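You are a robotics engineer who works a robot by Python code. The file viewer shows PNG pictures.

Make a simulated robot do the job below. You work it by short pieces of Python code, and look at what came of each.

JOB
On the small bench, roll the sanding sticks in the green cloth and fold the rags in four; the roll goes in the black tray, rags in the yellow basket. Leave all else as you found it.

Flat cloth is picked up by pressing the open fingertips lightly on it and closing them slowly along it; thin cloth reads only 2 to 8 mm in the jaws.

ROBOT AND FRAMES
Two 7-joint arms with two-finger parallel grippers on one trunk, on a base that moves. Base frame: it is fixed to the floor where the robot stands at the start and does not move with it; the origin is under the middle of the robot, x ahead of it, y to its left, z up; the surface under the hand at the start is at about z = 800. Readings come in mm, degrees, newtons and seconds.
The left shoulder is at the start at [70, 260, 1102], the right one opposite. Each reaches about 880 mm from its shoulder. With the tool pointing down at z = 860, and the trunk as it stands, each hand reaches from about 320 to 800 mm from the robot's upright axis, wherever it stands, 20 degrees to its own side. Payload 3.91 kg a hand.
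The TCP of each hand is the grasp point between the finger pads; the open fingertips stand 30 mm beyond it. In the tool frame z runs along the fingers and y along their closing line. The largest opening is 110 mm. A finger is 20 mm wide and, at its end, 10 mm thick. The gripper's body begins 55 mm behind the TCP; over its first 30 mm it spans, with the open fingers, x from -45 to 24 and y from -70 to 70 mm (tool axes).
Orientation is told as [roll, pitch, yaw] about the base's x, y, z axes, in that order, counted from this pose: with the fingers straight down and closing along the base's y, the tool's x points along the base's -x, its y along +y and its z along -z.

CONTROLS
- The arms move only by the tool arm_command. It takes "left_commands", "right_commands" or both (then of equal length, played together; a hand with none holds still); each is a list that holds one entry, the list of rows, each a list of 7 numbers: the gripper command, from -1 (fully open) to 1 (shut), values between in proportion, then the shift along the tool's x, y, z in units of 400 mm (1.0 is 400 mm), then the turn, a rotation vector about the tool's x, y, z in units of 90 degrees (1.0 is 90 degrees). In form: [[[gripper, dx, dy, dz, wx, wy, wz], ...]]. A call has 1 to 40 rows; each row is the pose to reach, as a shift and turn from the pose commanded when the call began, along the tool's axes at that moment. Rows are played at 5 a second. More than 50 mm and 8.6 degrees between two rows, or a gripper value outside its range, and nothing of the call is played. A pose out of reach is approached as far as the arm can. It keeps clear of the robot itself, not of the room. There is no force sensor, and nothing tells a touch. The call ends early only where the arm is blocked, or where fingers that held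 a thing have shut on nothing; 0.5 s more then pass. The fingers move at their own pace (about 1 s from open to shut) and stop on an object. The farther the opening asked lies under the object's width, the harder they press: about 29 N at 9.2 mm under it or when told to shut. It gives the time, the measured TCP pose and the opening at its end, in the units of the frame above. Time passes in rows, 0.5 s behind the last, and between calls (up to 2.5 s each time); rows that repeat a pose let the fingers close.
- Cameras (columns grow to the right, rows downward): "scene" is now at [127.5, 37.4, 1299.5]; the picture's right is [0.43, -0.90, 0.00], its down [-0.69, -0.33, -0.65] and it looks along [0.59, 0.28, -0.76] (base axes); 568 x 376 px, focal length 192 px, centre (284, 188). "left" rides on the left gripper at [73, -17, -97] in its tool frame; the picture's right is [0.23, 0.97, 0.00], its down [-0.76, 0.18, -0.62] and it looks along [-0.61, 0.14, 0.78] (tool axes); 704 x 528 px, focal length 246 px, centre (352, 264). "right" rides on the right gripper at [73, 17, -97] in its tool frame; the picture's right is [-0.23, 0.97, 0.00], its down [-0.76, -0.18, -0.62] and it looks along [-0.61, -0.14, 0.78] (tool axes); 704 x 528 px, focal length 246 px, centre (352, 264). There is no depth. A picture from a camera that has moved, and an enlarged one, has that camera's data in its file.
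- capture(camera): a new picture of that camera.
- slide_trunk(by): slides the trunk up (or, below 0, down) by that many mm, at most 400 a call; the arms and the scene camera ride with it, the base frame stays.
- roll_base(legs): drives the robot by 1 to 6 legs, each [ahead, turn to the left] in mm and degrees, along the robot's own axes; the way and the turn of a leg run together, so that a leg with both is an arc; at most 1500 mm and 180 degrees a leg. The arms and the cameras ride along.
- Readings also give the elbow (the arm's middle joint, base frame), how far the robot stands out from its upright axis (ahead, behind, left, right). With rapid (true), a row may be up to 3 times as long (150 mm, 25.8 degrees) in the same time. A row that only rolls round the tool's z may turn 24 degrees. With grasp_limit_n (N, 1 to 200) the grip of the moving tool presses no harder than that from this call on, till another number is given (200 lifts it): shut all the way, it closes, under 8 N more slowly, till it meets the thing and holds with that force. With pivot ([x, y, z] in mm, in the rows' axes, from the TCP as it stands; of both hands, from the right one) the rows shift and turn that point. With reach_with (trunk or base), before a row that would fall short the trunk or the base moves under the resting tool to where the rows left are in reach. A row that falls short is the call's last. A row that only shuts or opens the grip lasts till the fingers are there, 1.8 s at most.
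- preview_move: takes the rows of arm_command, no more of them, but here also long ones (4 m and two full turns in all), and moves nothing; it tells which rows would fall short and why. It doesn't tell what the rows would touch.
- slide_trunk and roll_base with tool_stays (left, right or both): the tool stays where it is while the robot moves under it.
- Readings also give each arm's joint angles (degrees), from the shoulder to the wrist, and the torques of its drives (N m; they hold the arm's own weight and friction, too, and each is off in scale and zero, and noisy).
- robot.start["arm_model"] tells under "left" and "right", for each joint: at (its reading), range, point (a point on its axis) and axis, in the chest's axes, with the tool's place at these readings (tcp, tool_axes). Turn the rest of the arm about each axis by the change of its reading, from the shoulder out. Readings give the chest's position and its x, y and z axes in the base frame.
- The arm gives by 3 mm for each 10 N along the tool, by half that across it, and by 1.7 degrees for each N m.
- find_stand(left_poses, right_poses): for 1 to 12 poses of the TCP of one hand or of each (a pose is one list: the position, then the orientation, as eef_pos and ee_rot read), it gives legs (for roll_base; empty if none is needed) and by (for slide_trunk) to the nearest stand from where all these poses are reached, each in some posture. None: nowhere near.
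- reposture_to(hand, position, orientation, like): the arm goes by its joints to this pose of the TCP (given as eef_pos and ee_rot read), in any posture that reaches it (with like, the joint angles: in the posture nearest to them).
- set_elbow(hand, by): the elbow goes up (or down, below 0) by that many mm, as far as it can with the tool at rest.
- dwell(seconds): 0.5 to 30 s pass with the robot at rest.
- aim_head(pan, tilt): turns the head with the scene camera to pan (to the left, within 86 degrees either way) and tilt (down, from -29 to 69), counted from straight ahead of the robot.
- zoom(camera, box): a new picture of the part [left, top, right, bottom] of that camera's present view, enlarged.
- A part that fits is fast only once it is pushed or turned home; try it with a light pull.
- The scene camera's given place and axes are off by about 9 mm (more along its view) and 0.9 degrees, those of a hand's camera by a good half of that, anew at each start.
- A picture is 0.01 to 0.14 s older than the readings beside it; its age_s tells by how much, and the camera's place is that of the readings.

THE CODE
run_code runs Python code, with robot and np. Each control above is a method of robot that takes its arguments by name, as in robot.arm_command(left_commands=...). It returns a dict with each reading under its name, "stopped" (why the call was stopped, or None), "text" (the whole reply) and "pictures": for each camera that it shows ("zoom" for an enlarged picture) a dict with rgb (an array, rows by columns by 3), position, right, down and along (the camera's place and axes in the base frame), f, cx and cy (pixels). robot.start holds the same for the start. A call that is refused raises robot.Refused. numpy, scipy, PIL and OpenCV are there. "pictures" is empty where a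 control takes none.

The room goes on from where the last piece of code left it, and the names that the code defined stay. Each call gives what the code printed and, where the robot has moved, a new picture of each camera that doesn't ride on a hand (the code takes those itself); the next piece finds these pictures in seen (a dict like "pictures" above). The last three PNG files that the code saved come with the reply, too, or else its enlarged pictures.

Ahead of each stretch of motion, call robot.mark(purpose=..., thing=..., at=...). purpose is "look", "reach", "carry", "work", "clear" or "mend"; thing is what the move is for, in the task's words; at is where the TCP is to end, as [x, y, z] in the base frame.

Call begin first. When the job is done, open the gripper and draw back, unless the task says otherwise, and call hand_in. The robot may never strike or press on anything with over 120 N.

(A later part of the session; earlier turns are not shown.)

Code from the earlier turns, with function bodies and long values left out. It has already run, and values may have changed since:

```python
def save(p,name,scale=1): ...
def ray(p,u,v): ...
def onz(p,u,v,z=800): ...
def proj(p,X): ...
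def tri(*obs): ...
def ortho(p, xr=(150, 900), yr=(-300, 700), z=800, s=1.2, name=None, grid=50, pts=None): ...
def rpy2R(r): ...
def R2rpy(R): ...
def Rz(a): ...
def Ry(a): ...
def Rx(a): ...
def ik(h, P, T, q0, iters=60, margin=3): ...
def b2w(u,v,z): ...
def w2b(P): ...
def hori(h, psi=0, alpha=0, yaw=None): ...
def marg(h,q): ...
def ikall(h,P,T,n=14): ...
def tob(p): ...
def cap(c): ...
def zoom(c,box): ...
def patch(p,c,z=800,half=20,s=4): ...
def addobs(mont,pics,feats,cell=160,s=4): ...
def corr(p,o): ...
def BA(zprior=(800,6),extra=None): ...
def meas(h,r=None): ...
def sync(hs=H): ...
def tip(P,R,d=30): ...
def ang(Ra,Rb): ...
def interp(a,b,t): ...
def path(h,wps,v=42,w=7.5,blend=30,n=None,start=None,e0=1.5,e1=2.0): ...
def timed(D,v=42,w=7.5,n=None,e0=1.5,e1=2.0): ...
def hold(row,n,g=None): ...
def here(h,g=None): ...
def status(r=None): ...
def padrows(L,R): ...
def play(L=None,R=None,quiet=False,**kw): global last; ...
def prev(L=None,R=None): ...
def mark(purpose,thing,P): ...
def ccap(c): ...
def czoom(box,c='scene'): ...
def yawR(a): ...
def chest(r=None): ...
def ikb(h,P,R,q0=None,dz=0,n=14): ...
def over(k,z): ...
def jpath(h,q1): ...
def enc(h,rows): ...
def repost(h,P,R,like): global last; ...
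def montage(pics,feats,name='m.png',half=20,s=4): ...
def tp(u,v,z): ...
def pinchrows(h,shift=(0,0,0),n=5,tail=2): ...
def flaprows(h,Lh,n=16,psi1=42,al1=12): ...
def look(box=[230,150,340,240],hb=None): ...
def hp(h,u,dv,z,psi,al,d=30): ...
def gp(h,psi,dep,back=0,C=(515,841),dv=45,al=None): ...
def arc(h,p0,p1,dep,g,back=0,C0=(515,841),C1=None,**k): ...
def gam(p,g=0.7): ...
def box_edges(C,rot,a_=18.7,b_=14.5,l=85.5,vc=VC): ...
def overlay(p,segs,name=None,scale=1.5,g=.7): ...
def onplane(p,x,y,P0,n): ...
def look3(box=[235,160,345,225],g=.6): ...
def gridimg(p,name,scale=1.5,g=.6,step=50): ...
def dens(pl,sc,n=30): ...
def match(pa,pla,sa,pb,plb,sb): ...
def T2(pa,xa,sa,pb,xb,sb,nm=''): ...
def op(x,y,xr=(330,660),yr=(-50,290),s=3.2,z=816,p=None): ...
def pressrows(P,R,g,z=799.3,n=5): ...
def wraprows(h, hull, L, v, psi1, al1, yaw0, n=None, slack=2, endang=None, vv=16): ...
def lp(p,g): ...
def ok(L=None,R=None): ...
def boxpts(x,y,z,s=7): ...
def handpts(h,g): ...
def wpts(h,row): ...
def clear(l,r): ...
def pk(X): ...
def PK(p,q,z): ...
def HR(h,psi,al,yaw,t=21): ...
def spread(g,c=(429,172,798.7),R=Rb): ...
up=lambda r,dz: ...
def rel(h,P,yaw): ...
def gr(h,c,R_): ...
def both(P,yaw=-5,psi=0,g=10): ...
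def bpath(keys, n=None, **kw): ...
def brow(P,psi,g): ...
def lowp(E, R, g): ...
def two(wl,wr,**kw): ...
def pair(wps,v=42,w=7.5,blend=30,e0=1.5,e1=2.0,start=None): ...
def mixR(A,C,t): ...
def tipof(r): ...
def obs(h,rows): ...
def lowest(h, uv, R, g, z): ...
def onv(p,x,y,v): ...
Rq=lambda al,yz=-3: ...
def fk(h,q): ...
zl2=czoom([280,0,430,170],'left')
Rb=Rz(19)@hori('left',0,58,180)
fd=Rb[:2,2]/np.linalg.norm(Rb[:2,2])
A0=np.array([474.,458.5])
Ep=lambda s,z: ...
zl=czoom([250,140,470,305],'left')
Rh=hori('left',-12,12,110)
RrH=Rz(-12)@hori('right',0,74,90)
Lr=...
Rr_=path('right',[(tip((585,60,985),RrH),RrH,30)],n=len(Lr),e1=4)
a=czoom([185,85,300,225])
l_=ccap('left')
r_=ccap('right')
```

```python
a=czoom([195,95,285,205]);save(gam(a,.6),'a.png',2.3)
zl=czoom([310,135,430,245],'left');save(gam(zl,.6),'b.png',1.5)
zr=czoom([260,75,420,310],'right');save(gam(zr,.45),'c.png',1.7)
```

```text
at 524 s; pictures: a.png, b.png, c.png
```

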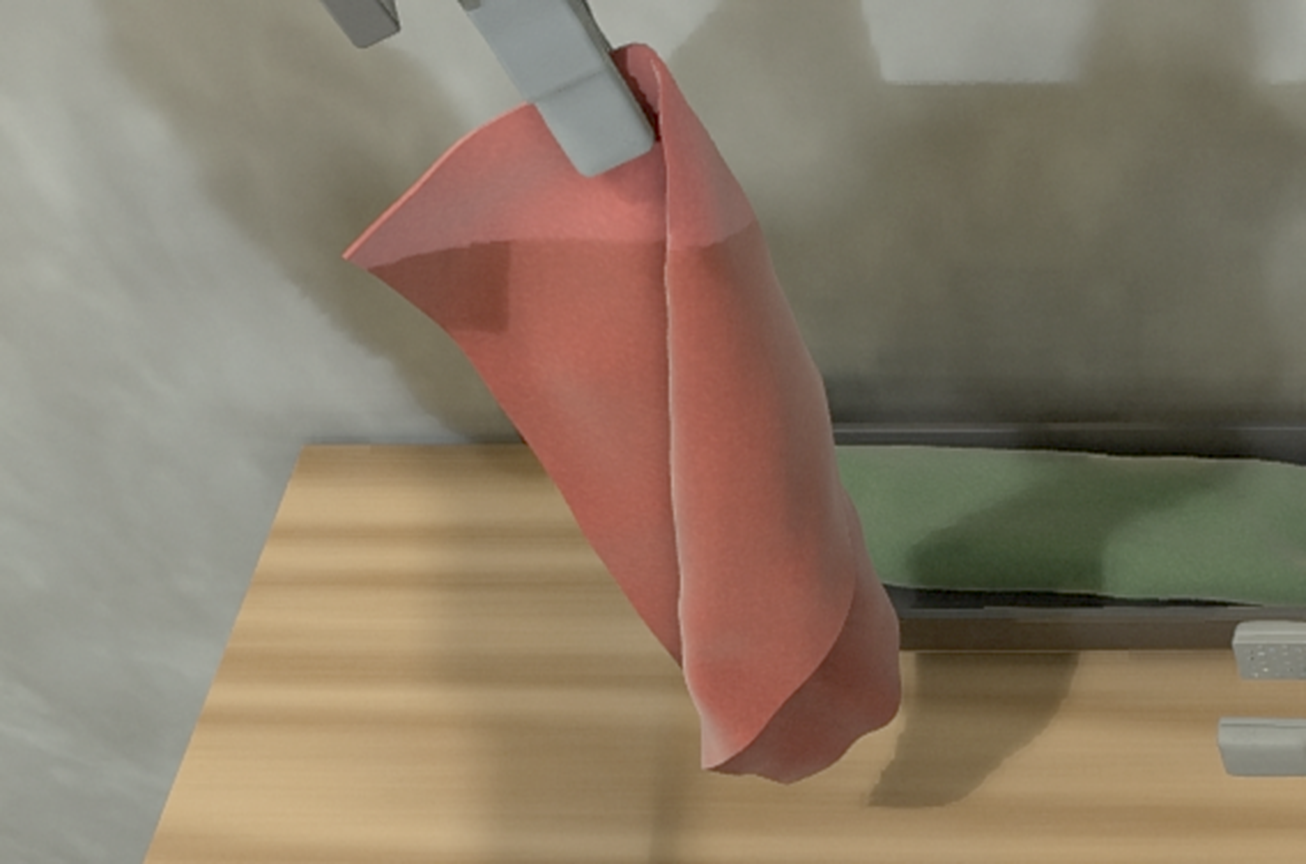

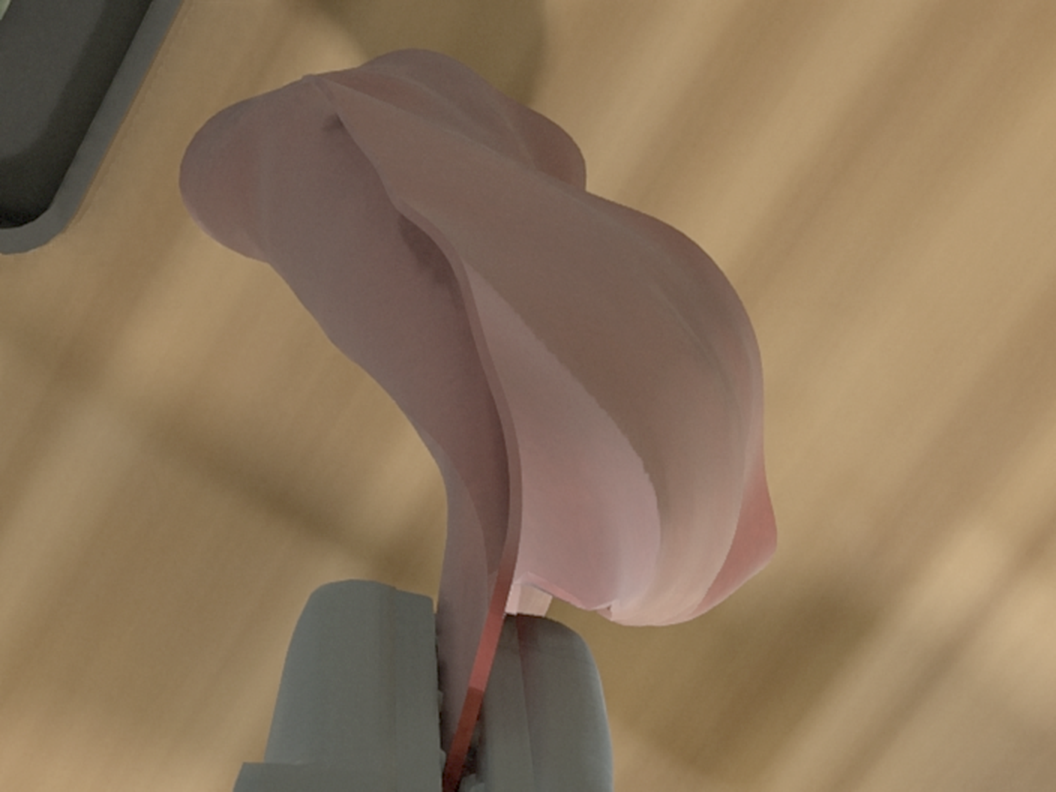

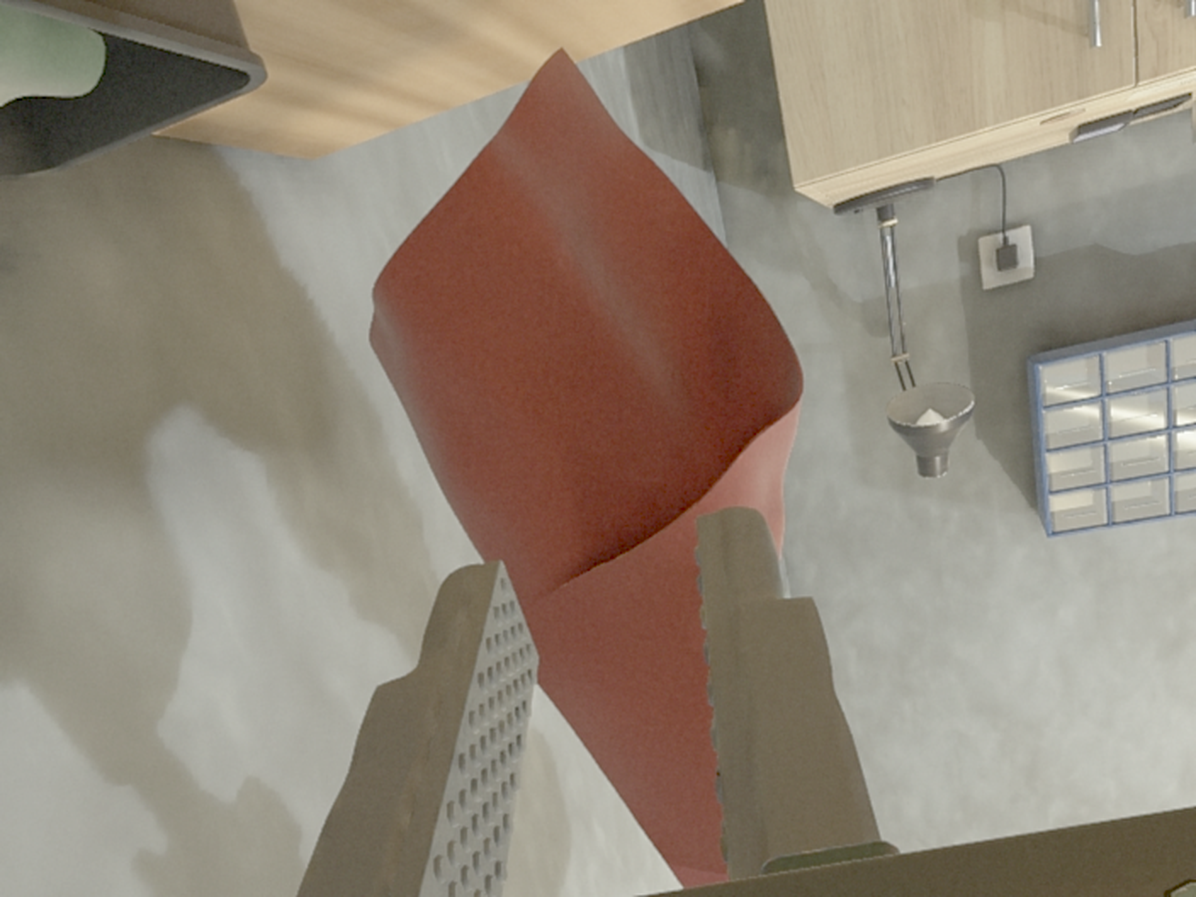

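```python
status()
s=ccap('scene'); l=ccap('left'); r=ccap('right')
save(s,'s.png',2); save(l,'l.png',1.5); save(r,'r.png',1.5)
```

```text
left tip [ 630.   234.6 1164.7] dev [-0.1 -0.4 -0.3] 0.2 gap 1.9 q [131, 26, -97, 116, -70, 26, -64] elb [ 497.  530. 1435.]
right tip [585.4  59.  984.2] dev [ 0.4 -1.  -0.9] 0.4 gap 29.6 q [62, 59, -87, 132, -10, -1, 65] elb [ 440. -436. 1102.]
t 519.1 stopped None chest z 1203.4
at 524 s; pictures: s.png, l.png, r.png
```

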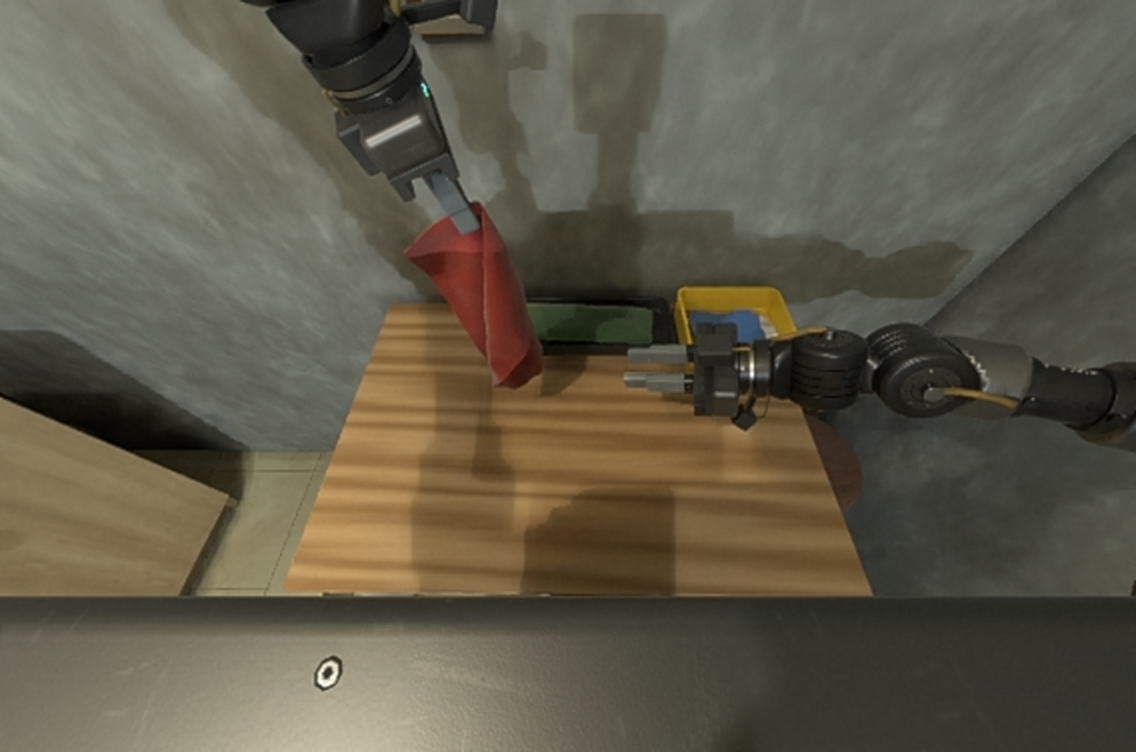

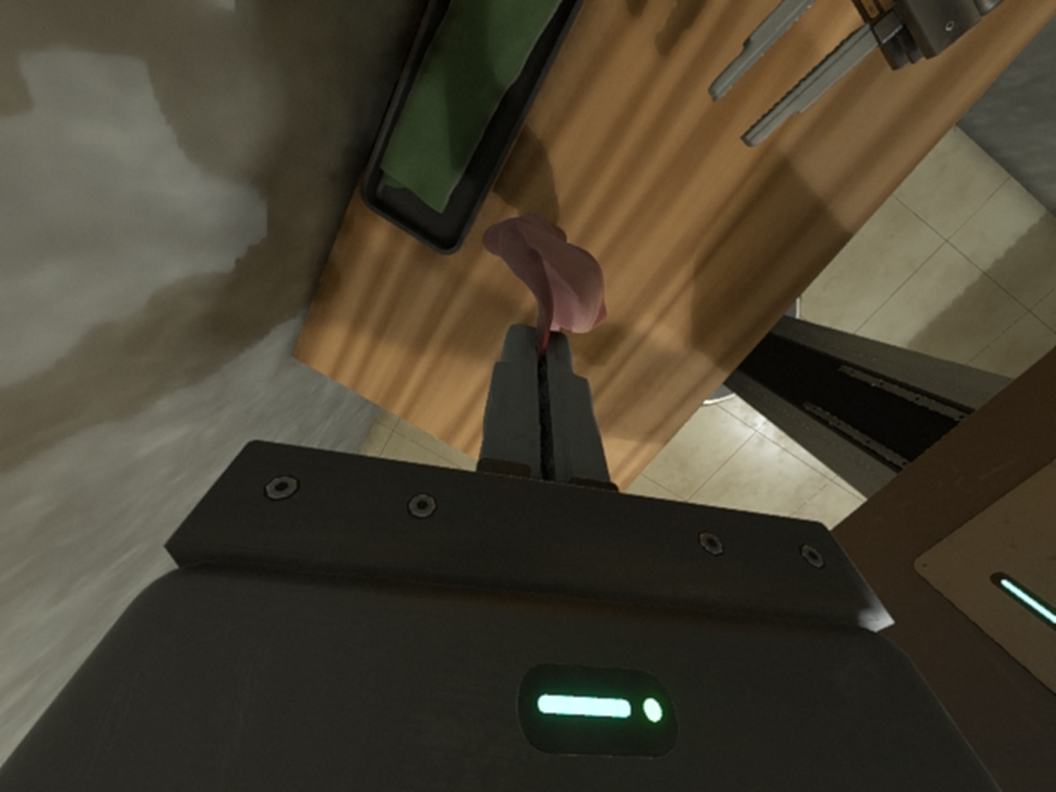

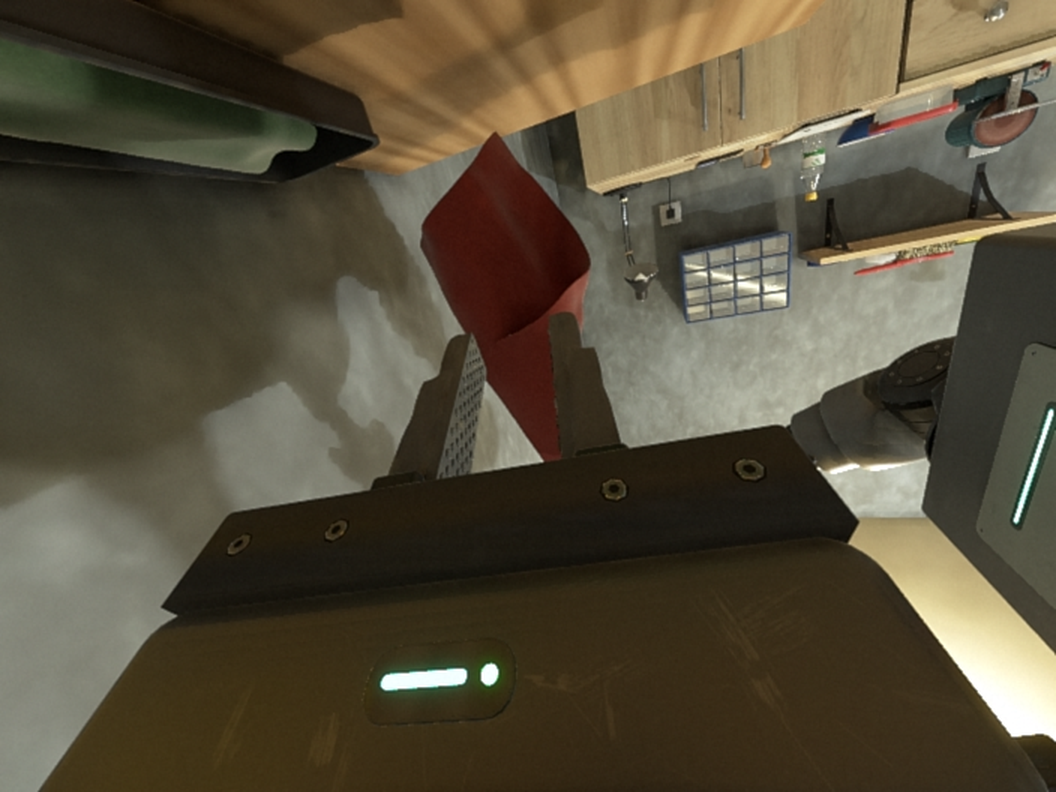

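```python
a=czoom([190,90,300,205],'scene'); zr=czoom([260,70,420,320],'right'); zl=czoom([305,125,425,245],'left')
print(a['rgb'].shape,zr['rgb'].shape,zl['rgb'].shape)
save(gam(a),'a.png',2.3); save(gam(zr,0.55),'zr.png',1.7); save(gam(zl),'zl.png',1.5)
```

```text
(376, 568, 3) (528, 704, 3) (528, 704, 3)
at 524 s; pictures: a.png, zr.png, zl.png
```

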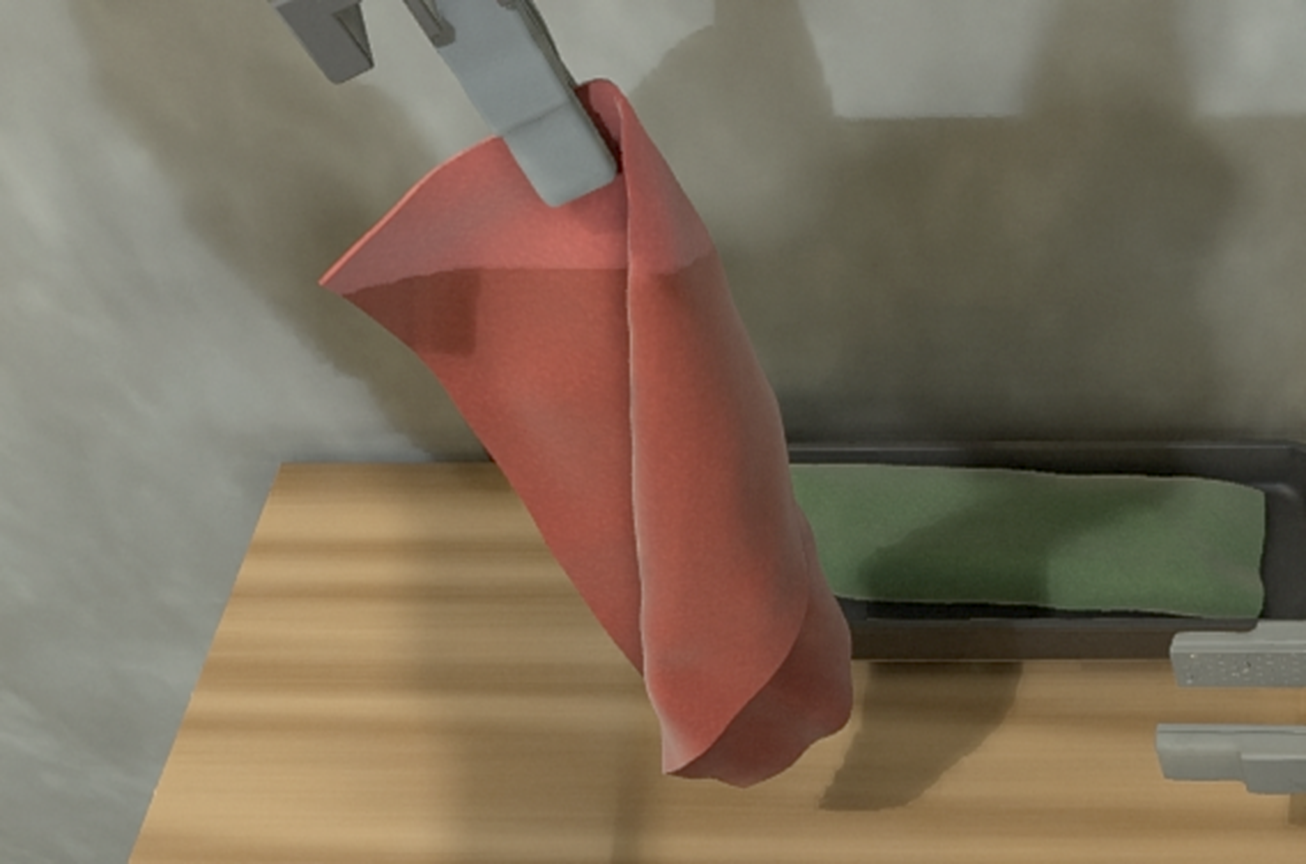

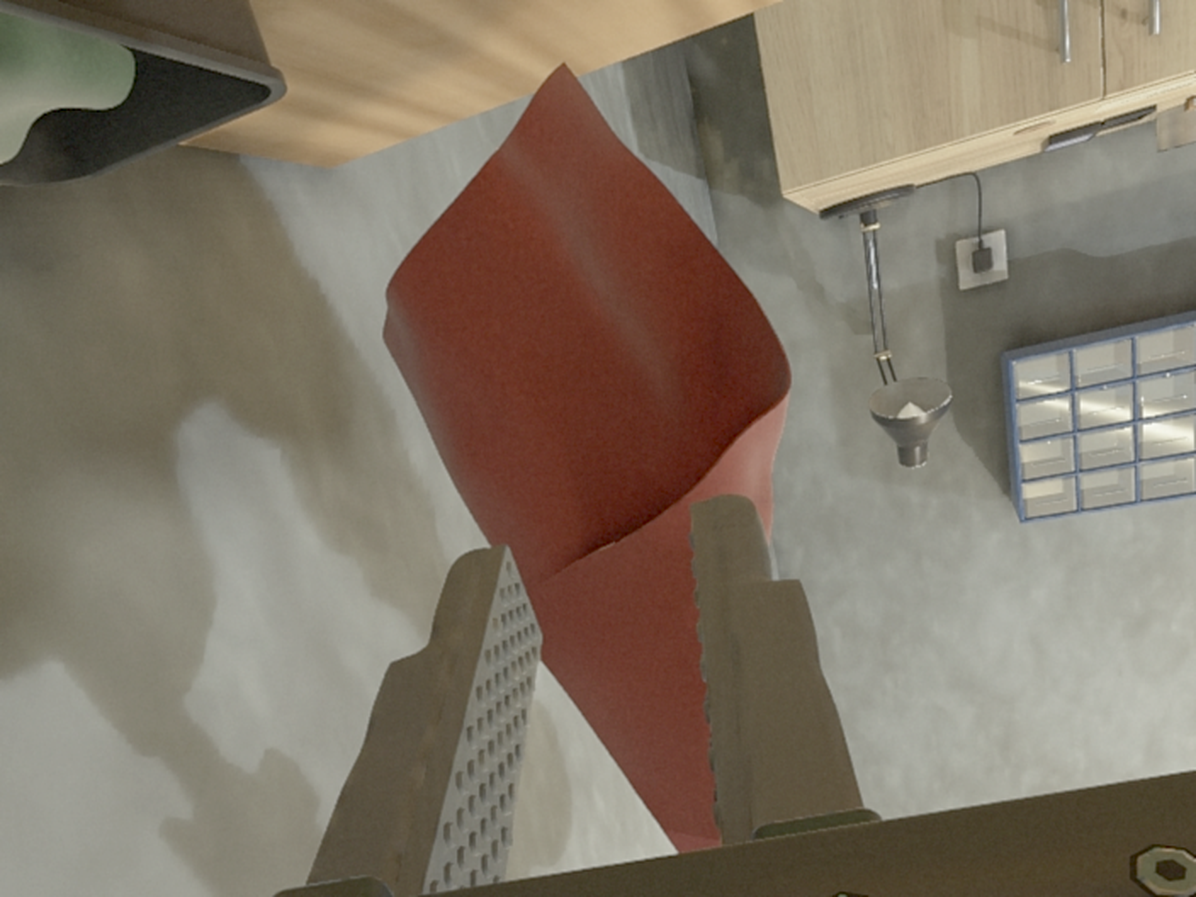

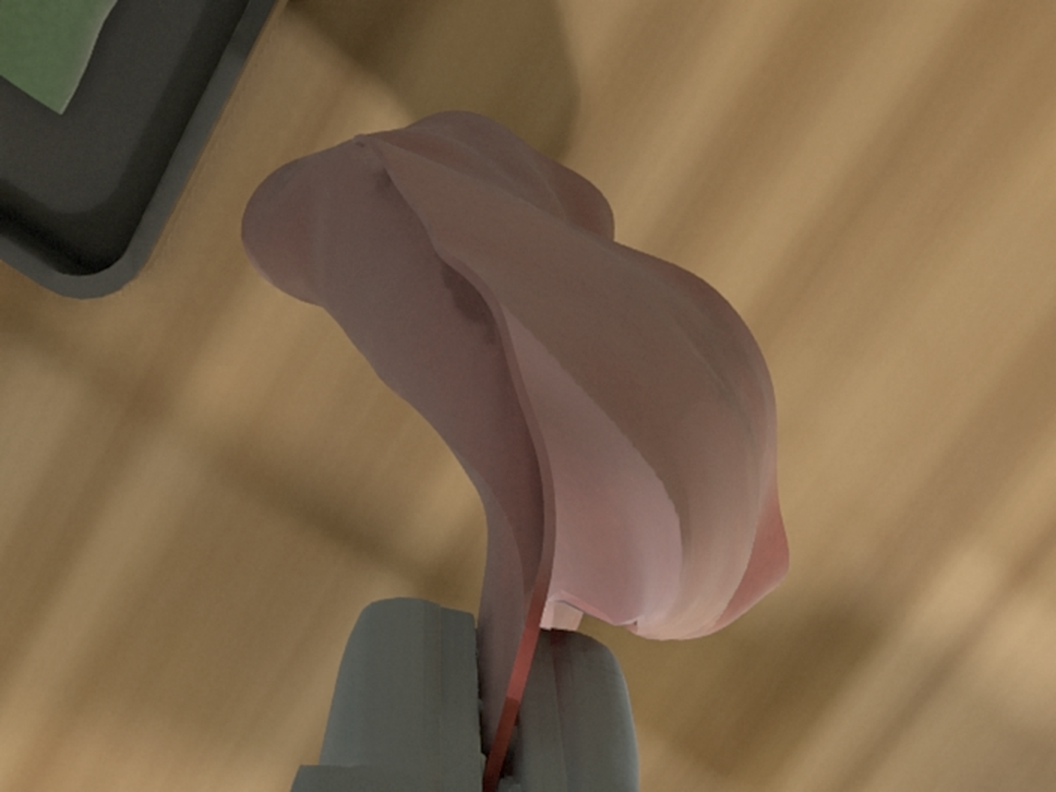

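```python
for h,p in (('scene',a),('left',zl),('right',zr)): print(h, w2b(p['position']).round())
T2(a,(665,772),2.3,zr,(790,385),1.7,'R a/zr')
T2(a,(665,772),2.3,zl,(790,570),1.5,'R a/zl')
T2(a,(745,787),2.3,zr,(563,63),1.7,'low a/zr')
T2(a,(850,715),2.3,zr,(563,63),1.7,'low2 a/zr')
print('side edge')
match(a,[(665,772),(700,755),(740,712),(780,662),(803,620),(808,570)],2.3,zr,[(790,385),(780,402),(735,440),(700,482),(650,522),(600,548),(540,582)],1.7)
print('lower edge')
match(a,[(665,772),(700,777),(745,787),(790,765),(815,742),(850,715),(850,640)],2.3,zr,[(790,385),(775,335),(740,280),(690,220),(620,140),(563,63),(505,145),(440,220),(390,290),(385,340)],1.7)
```

```text
scene [ 310.   64. 1395.]
left [ 671.   57. 1313.]
right [ 503. -192.  950.]
R a/zr [569.3 235.8 973.1] 4.7
R a/zl [566.8 228.8 970.4] 7.9
low a/zr [623.7 226.4 869.7] 0.2
low2 a/zr [625.3 181.5 891.2] 18.0
side edge
(np.float64(665.0000000000001), np.float64(772.0)) [569.3 235.8 973.1] 9.4 (790, 385)
(np.float64(700.0), np.float64(755.0)) [571.2 224.2 974.3] 1.5 (790, 385)
(np.float64(740.0), np.float64(712.0)) [583.  210.3 982.7] 0.1 (754, 424)
(np.float64(780.0), np.float64(662.0)) [597.6 196.3 992.7] 0.1 (708, 472)
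(np.float64(803.0), np.float64(620.0)) [ 610.9  188.5 1000. ] 0.3 (667, 509)
(np.float64(808.0), np.float64(570.0)) [ 628.5  187.4 1006.4] 0.3 (618, 538)
lower edge
(np.float64(665.0000000000001), np.float64(772.0)) [584.6 244.  941.2] 0.0 (742, 284)
(np.float64(700.0), np.float64(777.0)) [582.7 230.6 941. ] 0.0 (741, 282)
(np.float64(745.0), np.float64(787.0)) [620.8 225.5 874.5] 0.0 (574, 78)
(np.float64(790.0), np.float64(765.0)) [627.9 206.1 881.3] 0.1 (536, 101)
(np.float64(815.0), np.float64(742.0)) [634.  195.1 890. ] 0.1 (511, 137)
(np.float64(850.0), np.float64(715.0)) [641.1 180.  899.7] 0.2 (477, 178)
(np.float64(850.0), np.float64(640.0)) [669.4 180.5 914.9] 0.1 (408, 264)
at 524 s; pictures: none, as the robot has not moved
```

```python
PL,RL=meas('left'); tL=PL+RL[:,2]*30
print(RL.round(2))
def onplane(p,x,y,P0,n):
    o,d=ray(p,x,y);return o+d*((P0-o)@n)/(d@n)
for xy in [(497,138),(425,180),(321,283),(420,355),(500,470),(578,85),(610,82)]:
    X=onplane(a,xy[0]/2.3,xy[1]/2.3,tL,RL[:,1]);print(xy,X.round(),(RL.T@(X-tL)).round())
R1=hori('left',-10,22,270); R2=hori('right',-12,40,90)
tl=np.array([628,215,1170.]); tr=np.array([612,75,1195.])
wl=[(tip((630,228,1168),hori('left',-11,17,190)),hori('left',-11,17,190),None),(tip(tl,R1),R1,None)]
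wr=[(tip(tr,R2),R2,26)]
L,R=two(wl,wr,w=8)
ok(L,R); print(min(clear(x,y) for x,y in zip(L,R)), obs('left',L),obs('right',R))
```

```text
[[ 0.29 -0.93  0.21]
 [-0.92 -0.34 -0.21]
 [ 0.27 -0.13 -0.96]]
(497, 138) [ 622.  251. 1179.] [-14.   0. -19.]
(425, 180) [ 616.  271. 1171.] [-36.   0. -17.]
(321, 283) [ 607.  305. 1146.] [-76.   0.  -2.]
(420, 355) [ 617.  291. 1113.] [-69.  -0.  35.]
(500, 470) [ 627.  284. 1057.] [-75.  -0.  92.]
(578, 85) [ 628.  229. 1190.] [ 11.   0. -23.]
(610, 82) [ 631.  222. 1189.] [ 19.  -0. -20.]
22 rows: every row is in reach
125.85089114563324 {'tray': 347.8, 'bench': 361.0, 'wall': 181.2, 'rwall': 844.9, 'bk_front': 421.3, 'bk_back': 480.9, 'bk_left': 421.3, 'bk_right': 569.9} {'tray': 188.2, 'bench': 128.7, 'wall': 222.6, 'rwall': 407.8, 'bk_front': 128.4, 'bk_back': 269.7, 'bk_left': 128.4, 'bk_right': 205.9}
at 524 s; pictures: scene
```

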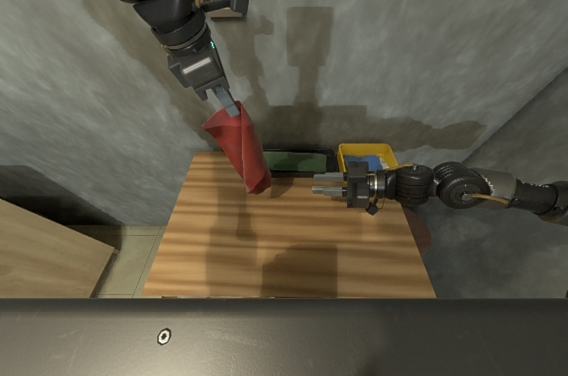

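```python
R1=hori('left',-10,20,270); R2=hori('right',-12,36,90)
tl=np.array([628,215,1170.]); tr=np.array([615,88,1212.])
wl=[(tip((630,228,1168),hori('left',-11,16,190)),hori('left',-11,16,190),None),(tip(tl,R1),R1,None)]
wr=[(tip((600,50,1120),hori('right',-6,52,90)),hori('right',-6,52,90),26),(tip(tr,R2),R2,26)]
L,R=two(wl,wr,w=8,blend=60,e1=4)
ok(L,R); print(min(clear(x,y) for x,y in zip(L,R)))
mark('reach','corner of the red rag',tip(tr,R2))
play(L,R)
s=ccap('scene'); r=ccap('right'); l=ccap('left')
save(s,'s.png',2); save(gam(r),'r.png',1.5); save(gam(l),'l.png',1.5)
```

```text
23 rows: every row is in reach
113.44318089605893
NOTE ["left joints allow a turn about the tool's z of: [270.0, -70.0]", "right joints allow a turn about the tool's z of: [70.0, -270.0]"]
left tip [ 627.1  215.1 1169.4] dev [-0.9  0.2 -0.7] 0.3 gap 1.9 q [124, 28, -88, 116, -71, 25, 95] elb [ 516.  548. 1399.]
right tip [ 615.9   86.9 1211.5] dev [ 1.  -1.3 -0.5] 0.4 gap 25.6 q [121, 35, -81, 120, -61, 22, 101] elb [ 519. -317. 1378.]
t 529.0 stopped None chest z 1203.1
at 530 s; pictures: scene, s.png, r.png, l.png
```

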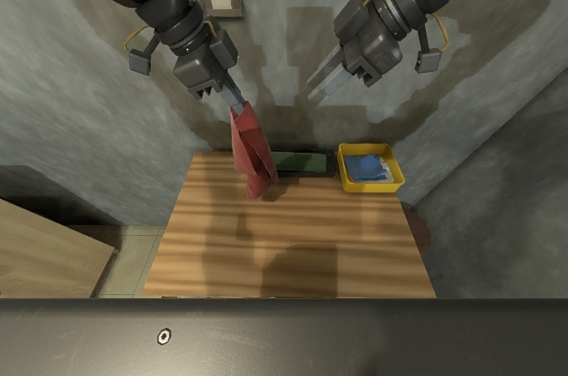

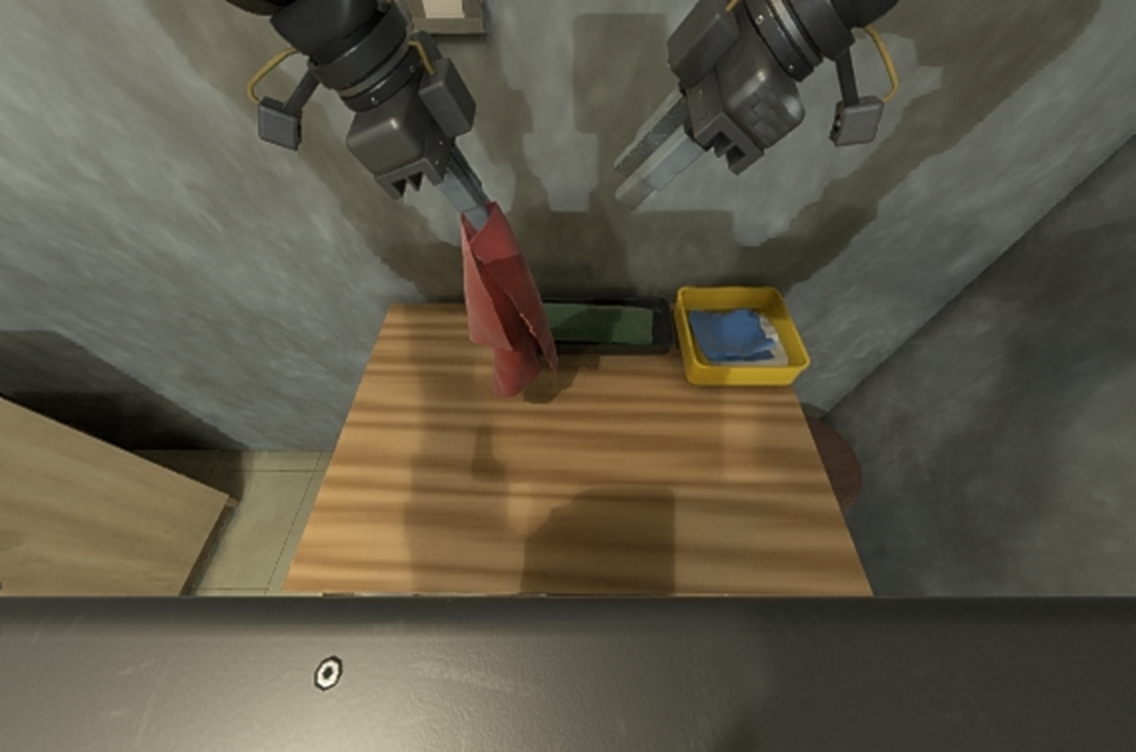

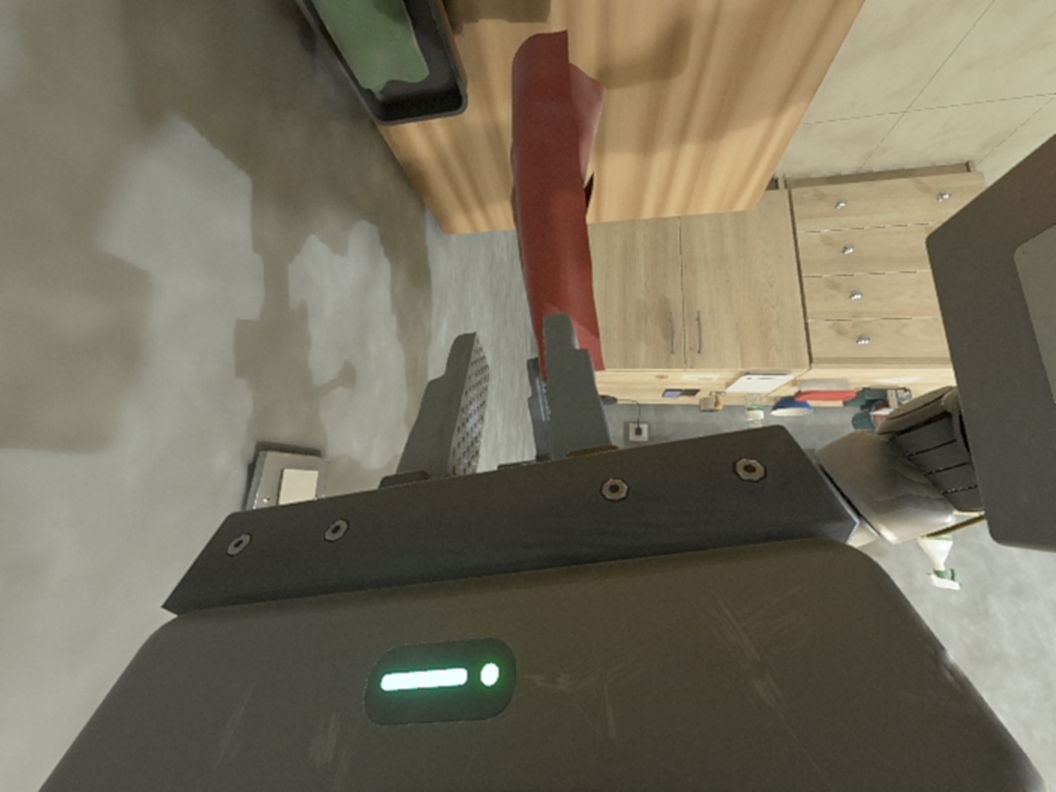

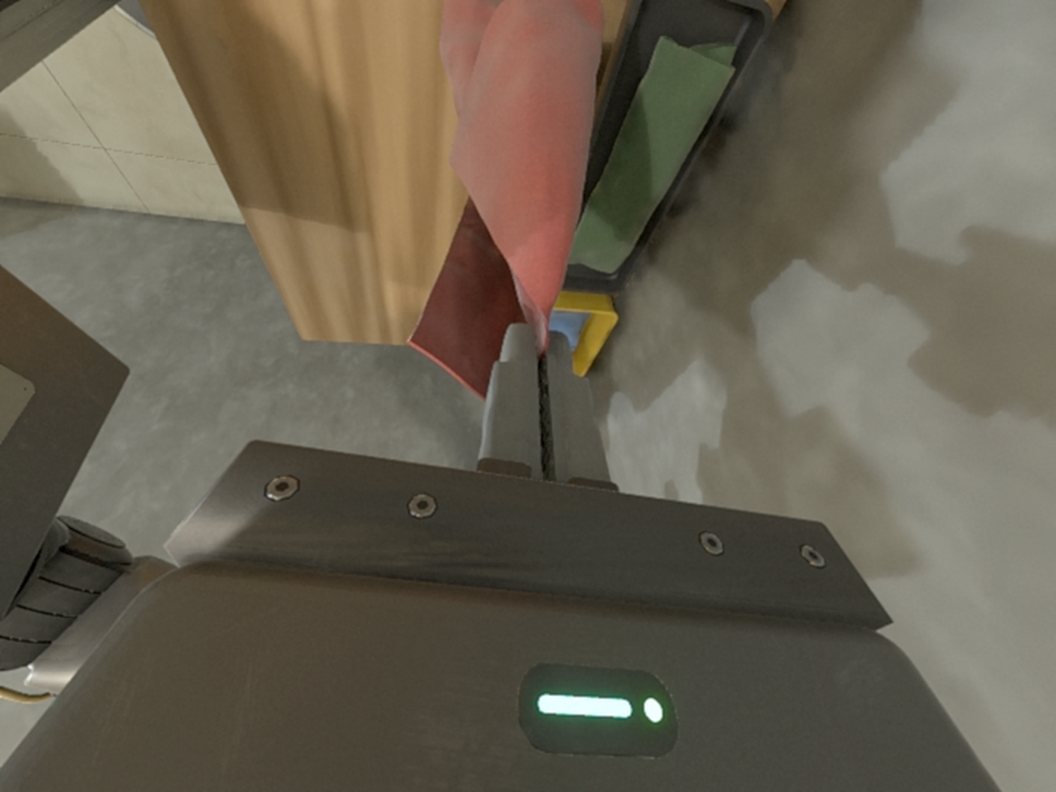

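```python
a=czoom([200,90,310,205],'scene'); zr=czoom([290,10,460,290],'right'); zl=czoom([250,0,430,290],'left')
save(gam(a),'a.png',2.3); save(gam(zr,0.55),'zr.png',1.7); save(gam(zl),'zl.png',1.5)
```

```text
at 532 s; pictures: a.png, zr.png, zl.png
```

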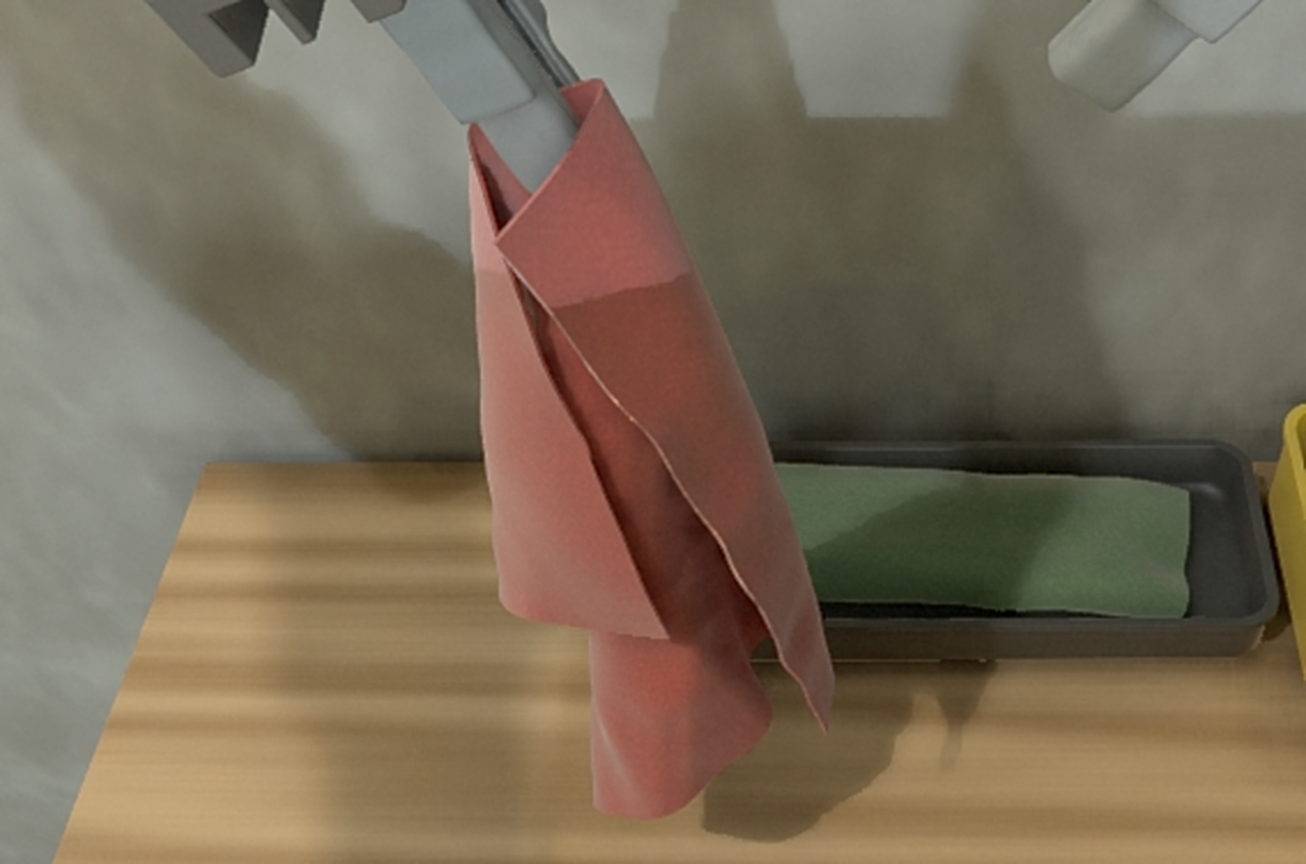

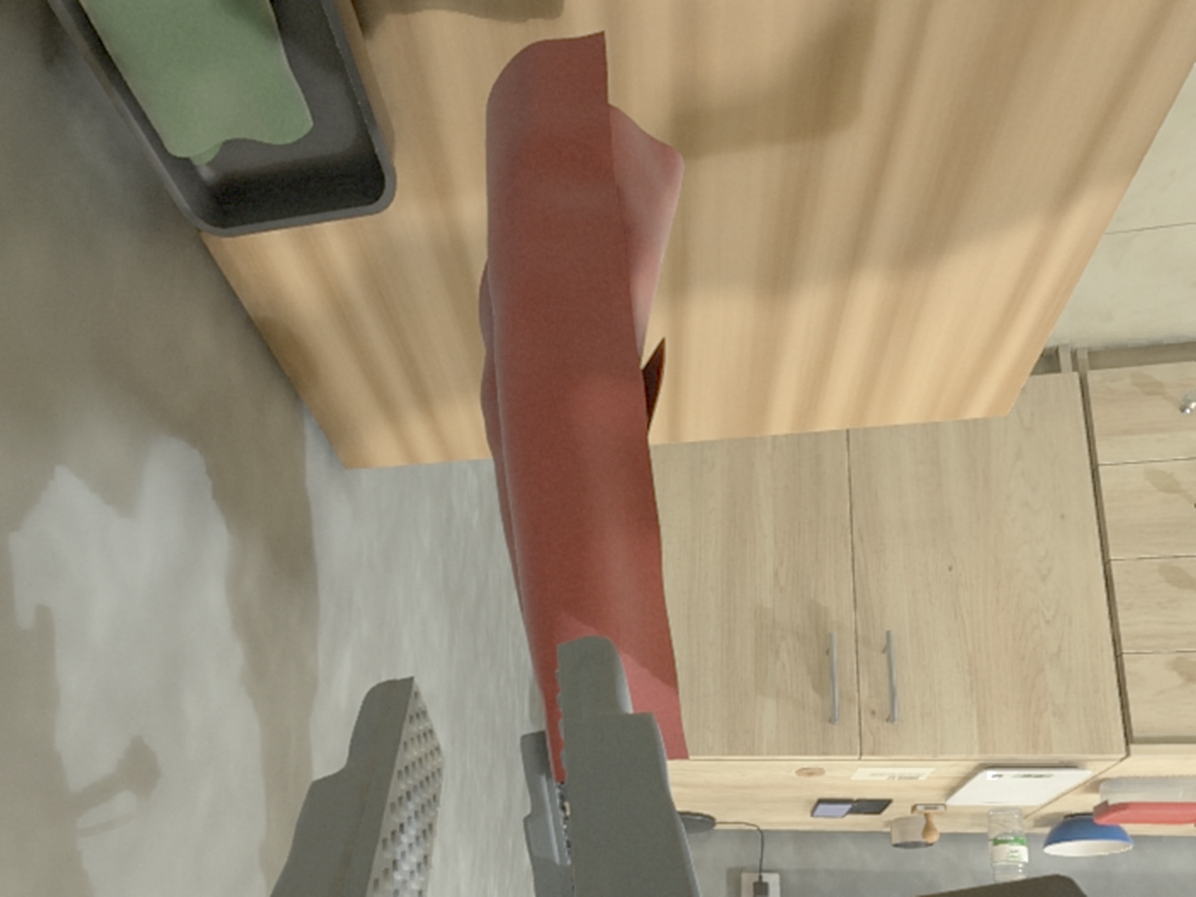

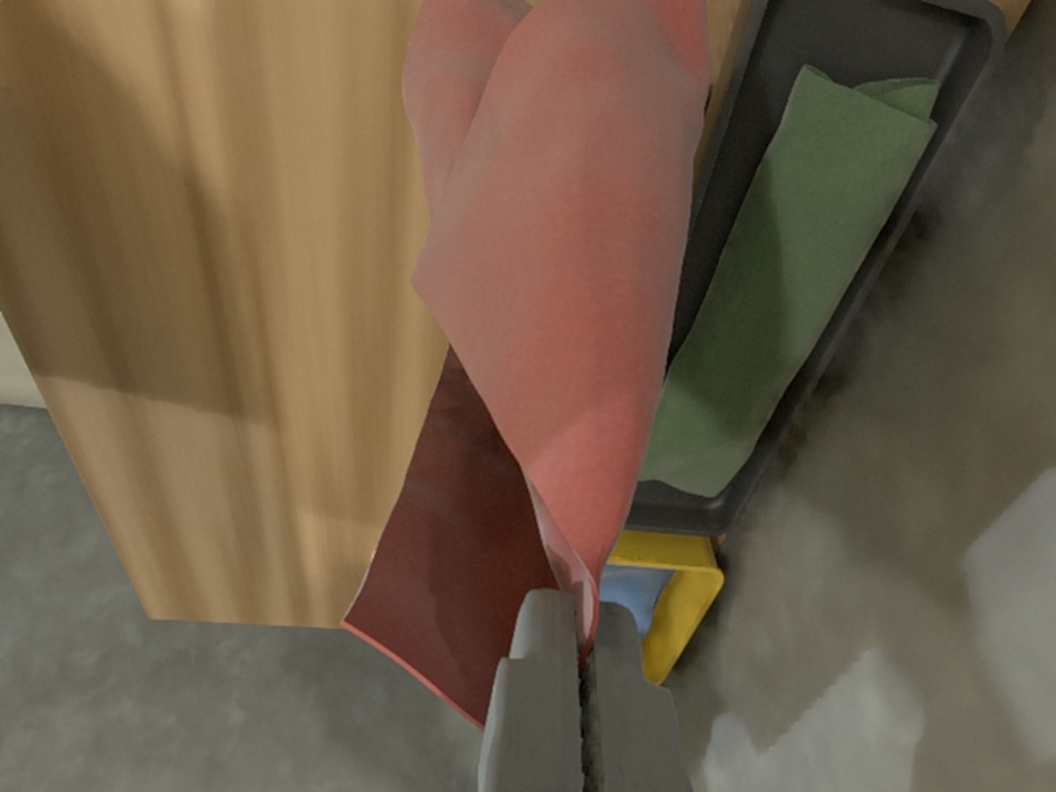

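```python
Pp=T2(a,(497,242),2.3,zr,(688,758),1.7,'P a/zr');T2(a,(497,242),2.3,zl,(343,624),1.5,'P a/zl')
T2(a,(668,638),2.3,zr,(665,340),1.7,'R a/zr');T2(a,(668,638),2.3,zl,(413,283),1.5,'R a/zl')
Qp=T2(a,(828,733),2.3,zr,(604,32),1.7,'Q a/zr')
T2(a,(598,808),2.3,zr,(682,160),1.7,'S a/zr')
print('PQ edge')
match(a,[(497,242),(550,315),(600,385),(660,455),(720,545),(770,630),(800,685),(828,733)],2.3,zr,[(688,758),(675,660),(660,540),(648,430),(633,320),(615,190),(608,100),(604,32)],1.7)
print('top edge')
match(a,[(497,242),(525,205),(555,170),(580,130)],2.3,zl,[(343,624),(400,660),(450,700),(487,730)],1.5)
print('Q bottom')
match(a,[(828,733),(833,700),(830,660),(818,610)],2.3,zr,[(604,32),(570,38),(530,45),(500,72),(487,105)],1.7)
```

```text
P a/zr [ 580.2  225.2 1178. ] 0.7
P a/zl [ 579.4  225.1 1179.4] 0.1
R a/zr [ 591.1  205.8 1013.4] 0.5
R a/zl [ 590.1  204.9 1016.5] 1.0
Q a/zr [613.5 155.5 925.8] 0.5
S a/zr [592.3 243.2 887.7] 10.9
PQ edge
(np.float64(497.0), np.float64(241.99999999999997)) [ 580.2  225.2 1178. ] 1.5 (688, 758)
(np.float64(550.0), np.float64(315.0)) [ 583.1  217.7 1155.2] 0.2 (679, 693)
(np.float64(600.0), np.float64(385.0)) [ 586.9  209.8 1128.9] 0.4 (670, 616)
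(np.float64(660.0), np.float64(455.0)) [ 591.4  197.9 1098.5] 0.1 (658, 522)
(np.float64(719.9999999999999), np.float64(545.0)) [ 597.4  185.2 1053.6] 0.1 (642, 390)
(np.float64(770.0), np.float64(630.0)) [ 605.5  173.3 1000.7] 0.1 (622, 242)
(np.float64(800.0), np.float64(685.0)) [610.1 165.  962.8] 0.3 (611, 139)
(np.float64(827.9999999999999), np.float64(733.0)) [613.1 155.7 926.9] 0.0 (604, 37)
top edge
(np.float64(497.0), np.float64(241.99999999999997)) [ 579.6  225.1 1179.4] 0.1 (345, 625)
(np.float64(525.0), np.float64(205.0)) [ 589.6  219.3 1182.5] 0.0 (398, 659)
(np.float64(555.0), np.float64(170.0)) [ 598.5  212.7 1185.9] 0.0 (442, 693)
(np.float64(580.0), np.float64(130.0)) [ 607.8  207.  1190.6] 0.1 (485, 728)
Q bottom
(np.float64(827.9999999999999), np.float64(733.0)) [615.  155.9 924.3] 0.0 (599, 33)
(np.float64(833.0), np.float64(700.0)) [629.3 154.3 926.9] 0.0 (559, 40)
(np.float64(830.0), np.float64(660.0)) [646.7 155.8 930.5] 0.2 (513, 60)
(np.float64(818.0), np.float64(610.0)) [656.9 159.4 947.6] 3.6 (487, 105)
at 532 s; pictures: none, as the robot has not moved
```

```python
R1b=Rz(25)@R1; tl=np.array([610,218,1262.])
R3=Rz(-38)@hori('right',0,92,90); tr=np.array([585,112,1028.])
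wl=[(tip(tl,R1b),R1b,None)]
Rm=mixR(R2,R3,0.6)
wr=[(tip((590,78,1100),Rm),Rm,30),(tip(tr,R3),R3,30)]
L,R=two(wl,wr,w=7.5,blend=60,e1=4)
ok(L,R); print(min(clear(x,y) for x,y in zip(L,R)),obs('right',R),obs('left',L))
# reach of the grasp as well
Rg_=R+path('right',[(tip(tr+R3[:,2]*80,R3),R3,30)],start=R[-1]); ok(L,Rg_)
```

```text
12 rows: right hand would fall short: row 5, 6, 7, 8, 9, 10, 11, 12 (row 5: joint 4 at its end (1 is at the shoulder); short by 4.0 mm and 1.0 degrees; another posture of the arm reaches the last pose; with reach_with the robot looks for a place from which the rows are in reach)
Traceback (most recent call last):
  File "code263", line 8, in <module>
    ok(L,R); print(min(clear(x,y) for x,y in zip(L,R)),obs('right',R),obs('left',L))
    ~~^^^^^
  File "code119", line 5, in ok
    if 'every row is in reach' not in r['text']: raise RuntimeError('not in reach')
                                                 ^^^^^^^^^^^^^^^^^^^^^^^^^^^^^^^^^^
RuntimeError: not in reach
at 532 s; pictures: scene
```

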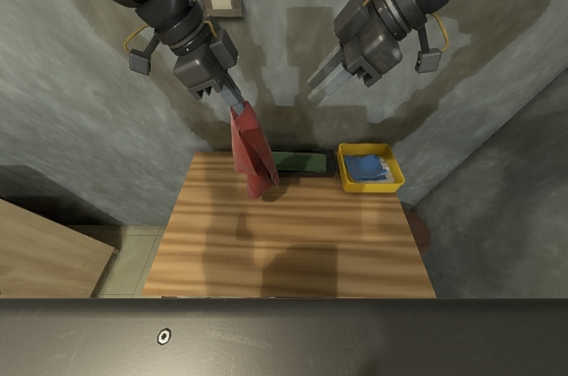

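```python
R1b=Rz(35)@R1; tl=np.array([640,235,1235.])
Qe=tl+Rz(35)@(Qp-np.array([627,215,1169.4])); print(Qe)
R3=Rz(-30)@hori('right',0,93,90); tr=Qe+np.array([0,0,11])-R3[:,2]*52; print(tr)
wl=[(tip(tl,R1b),R1b,None)]
Rm=Rz(-14)@hori('right',0,68,90)
wr=[(tip((632,110,1085),Rm),Rm,30),(tip(tr,R3),R3,30)]
L,R=two(wl,wr,w=7.5,blend=60,e1=4)
ok(L,R); print(min(clear(x,y) for x,y in zip(L,R)),obs('right',R),obs('left',L))
Rg_=R+path('right',[(tip(tr+R3[:,2]*80,R3),R3,30)],start=R[-1]); ok(L,Rg_)
```

```text
[663.1016993  178.48941299 991.38618795]
[637.13733139 133.5178086  999.66471822]
12 rows: every row is in reach
106.30500577619503 {'tray': 161.4, 'bench': 95.9, 'wall': 213.5, 'rwall': 468.5, 'bk_front': 124.9, 'bk_back': 260.4, 'bk_left': 124.9, 'bk_right': 210.2} {'tray': 353.8, 'bench': 366.9, 'wall': 209.0, 'rwall': 865.4, 'bk_front': 422.9, 'bk_back': 482.3, 'bk_left': 422.9, 'bk_right': 571.2}
16 rows: every row is in reach
at 532 s; pictures: scene
```

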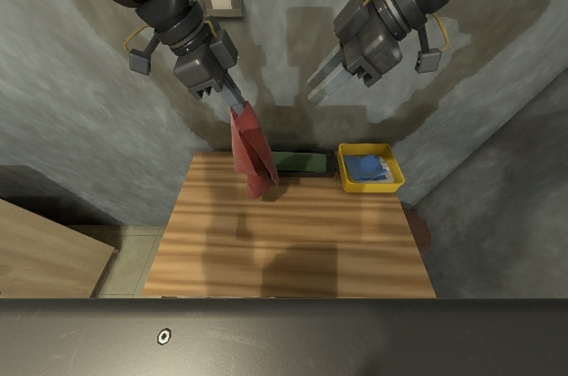

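```python
L,R=two(wl,wr,w=6.5,blend=60,e1=4); ok(L,R)
mark('reach','corner of the red rag',tip(tr,R3))
play(L,R)
s=ccap('scene'); r=ccap('right'); l=ccap('left')
save(s,'s.png',2); save(gam(r),'r.png',1.5); save(gam(l),'l.png',1.5)
```

```text
13 rows: every row is in reach
NOTE ["left joints allow a turn about the tool's z of: [310.0, -40.0]", "right joints allow a turn about the tool's z of: [120.0, -210.0]"]
left tip [ 639.8  235.  1234.9] dev [-0.2  0.1 -0.1] 0.2 gap 1.9 q [141, 24, -99, 112, -71, 29, 128] elb [ 456.  519. 1481.]
right tip [637.7 133.1 999.1] dev [ 0.5 -0.4 -0.6] 0.2 gap 29.6 q [42, 42, -80, 127, 16, -16, 45] elb [ 448. -356.  982.]
t 534.9 stopped None chest z 1203.5
at 536 s; pictures: scene, s.png, r.png, l.png
```

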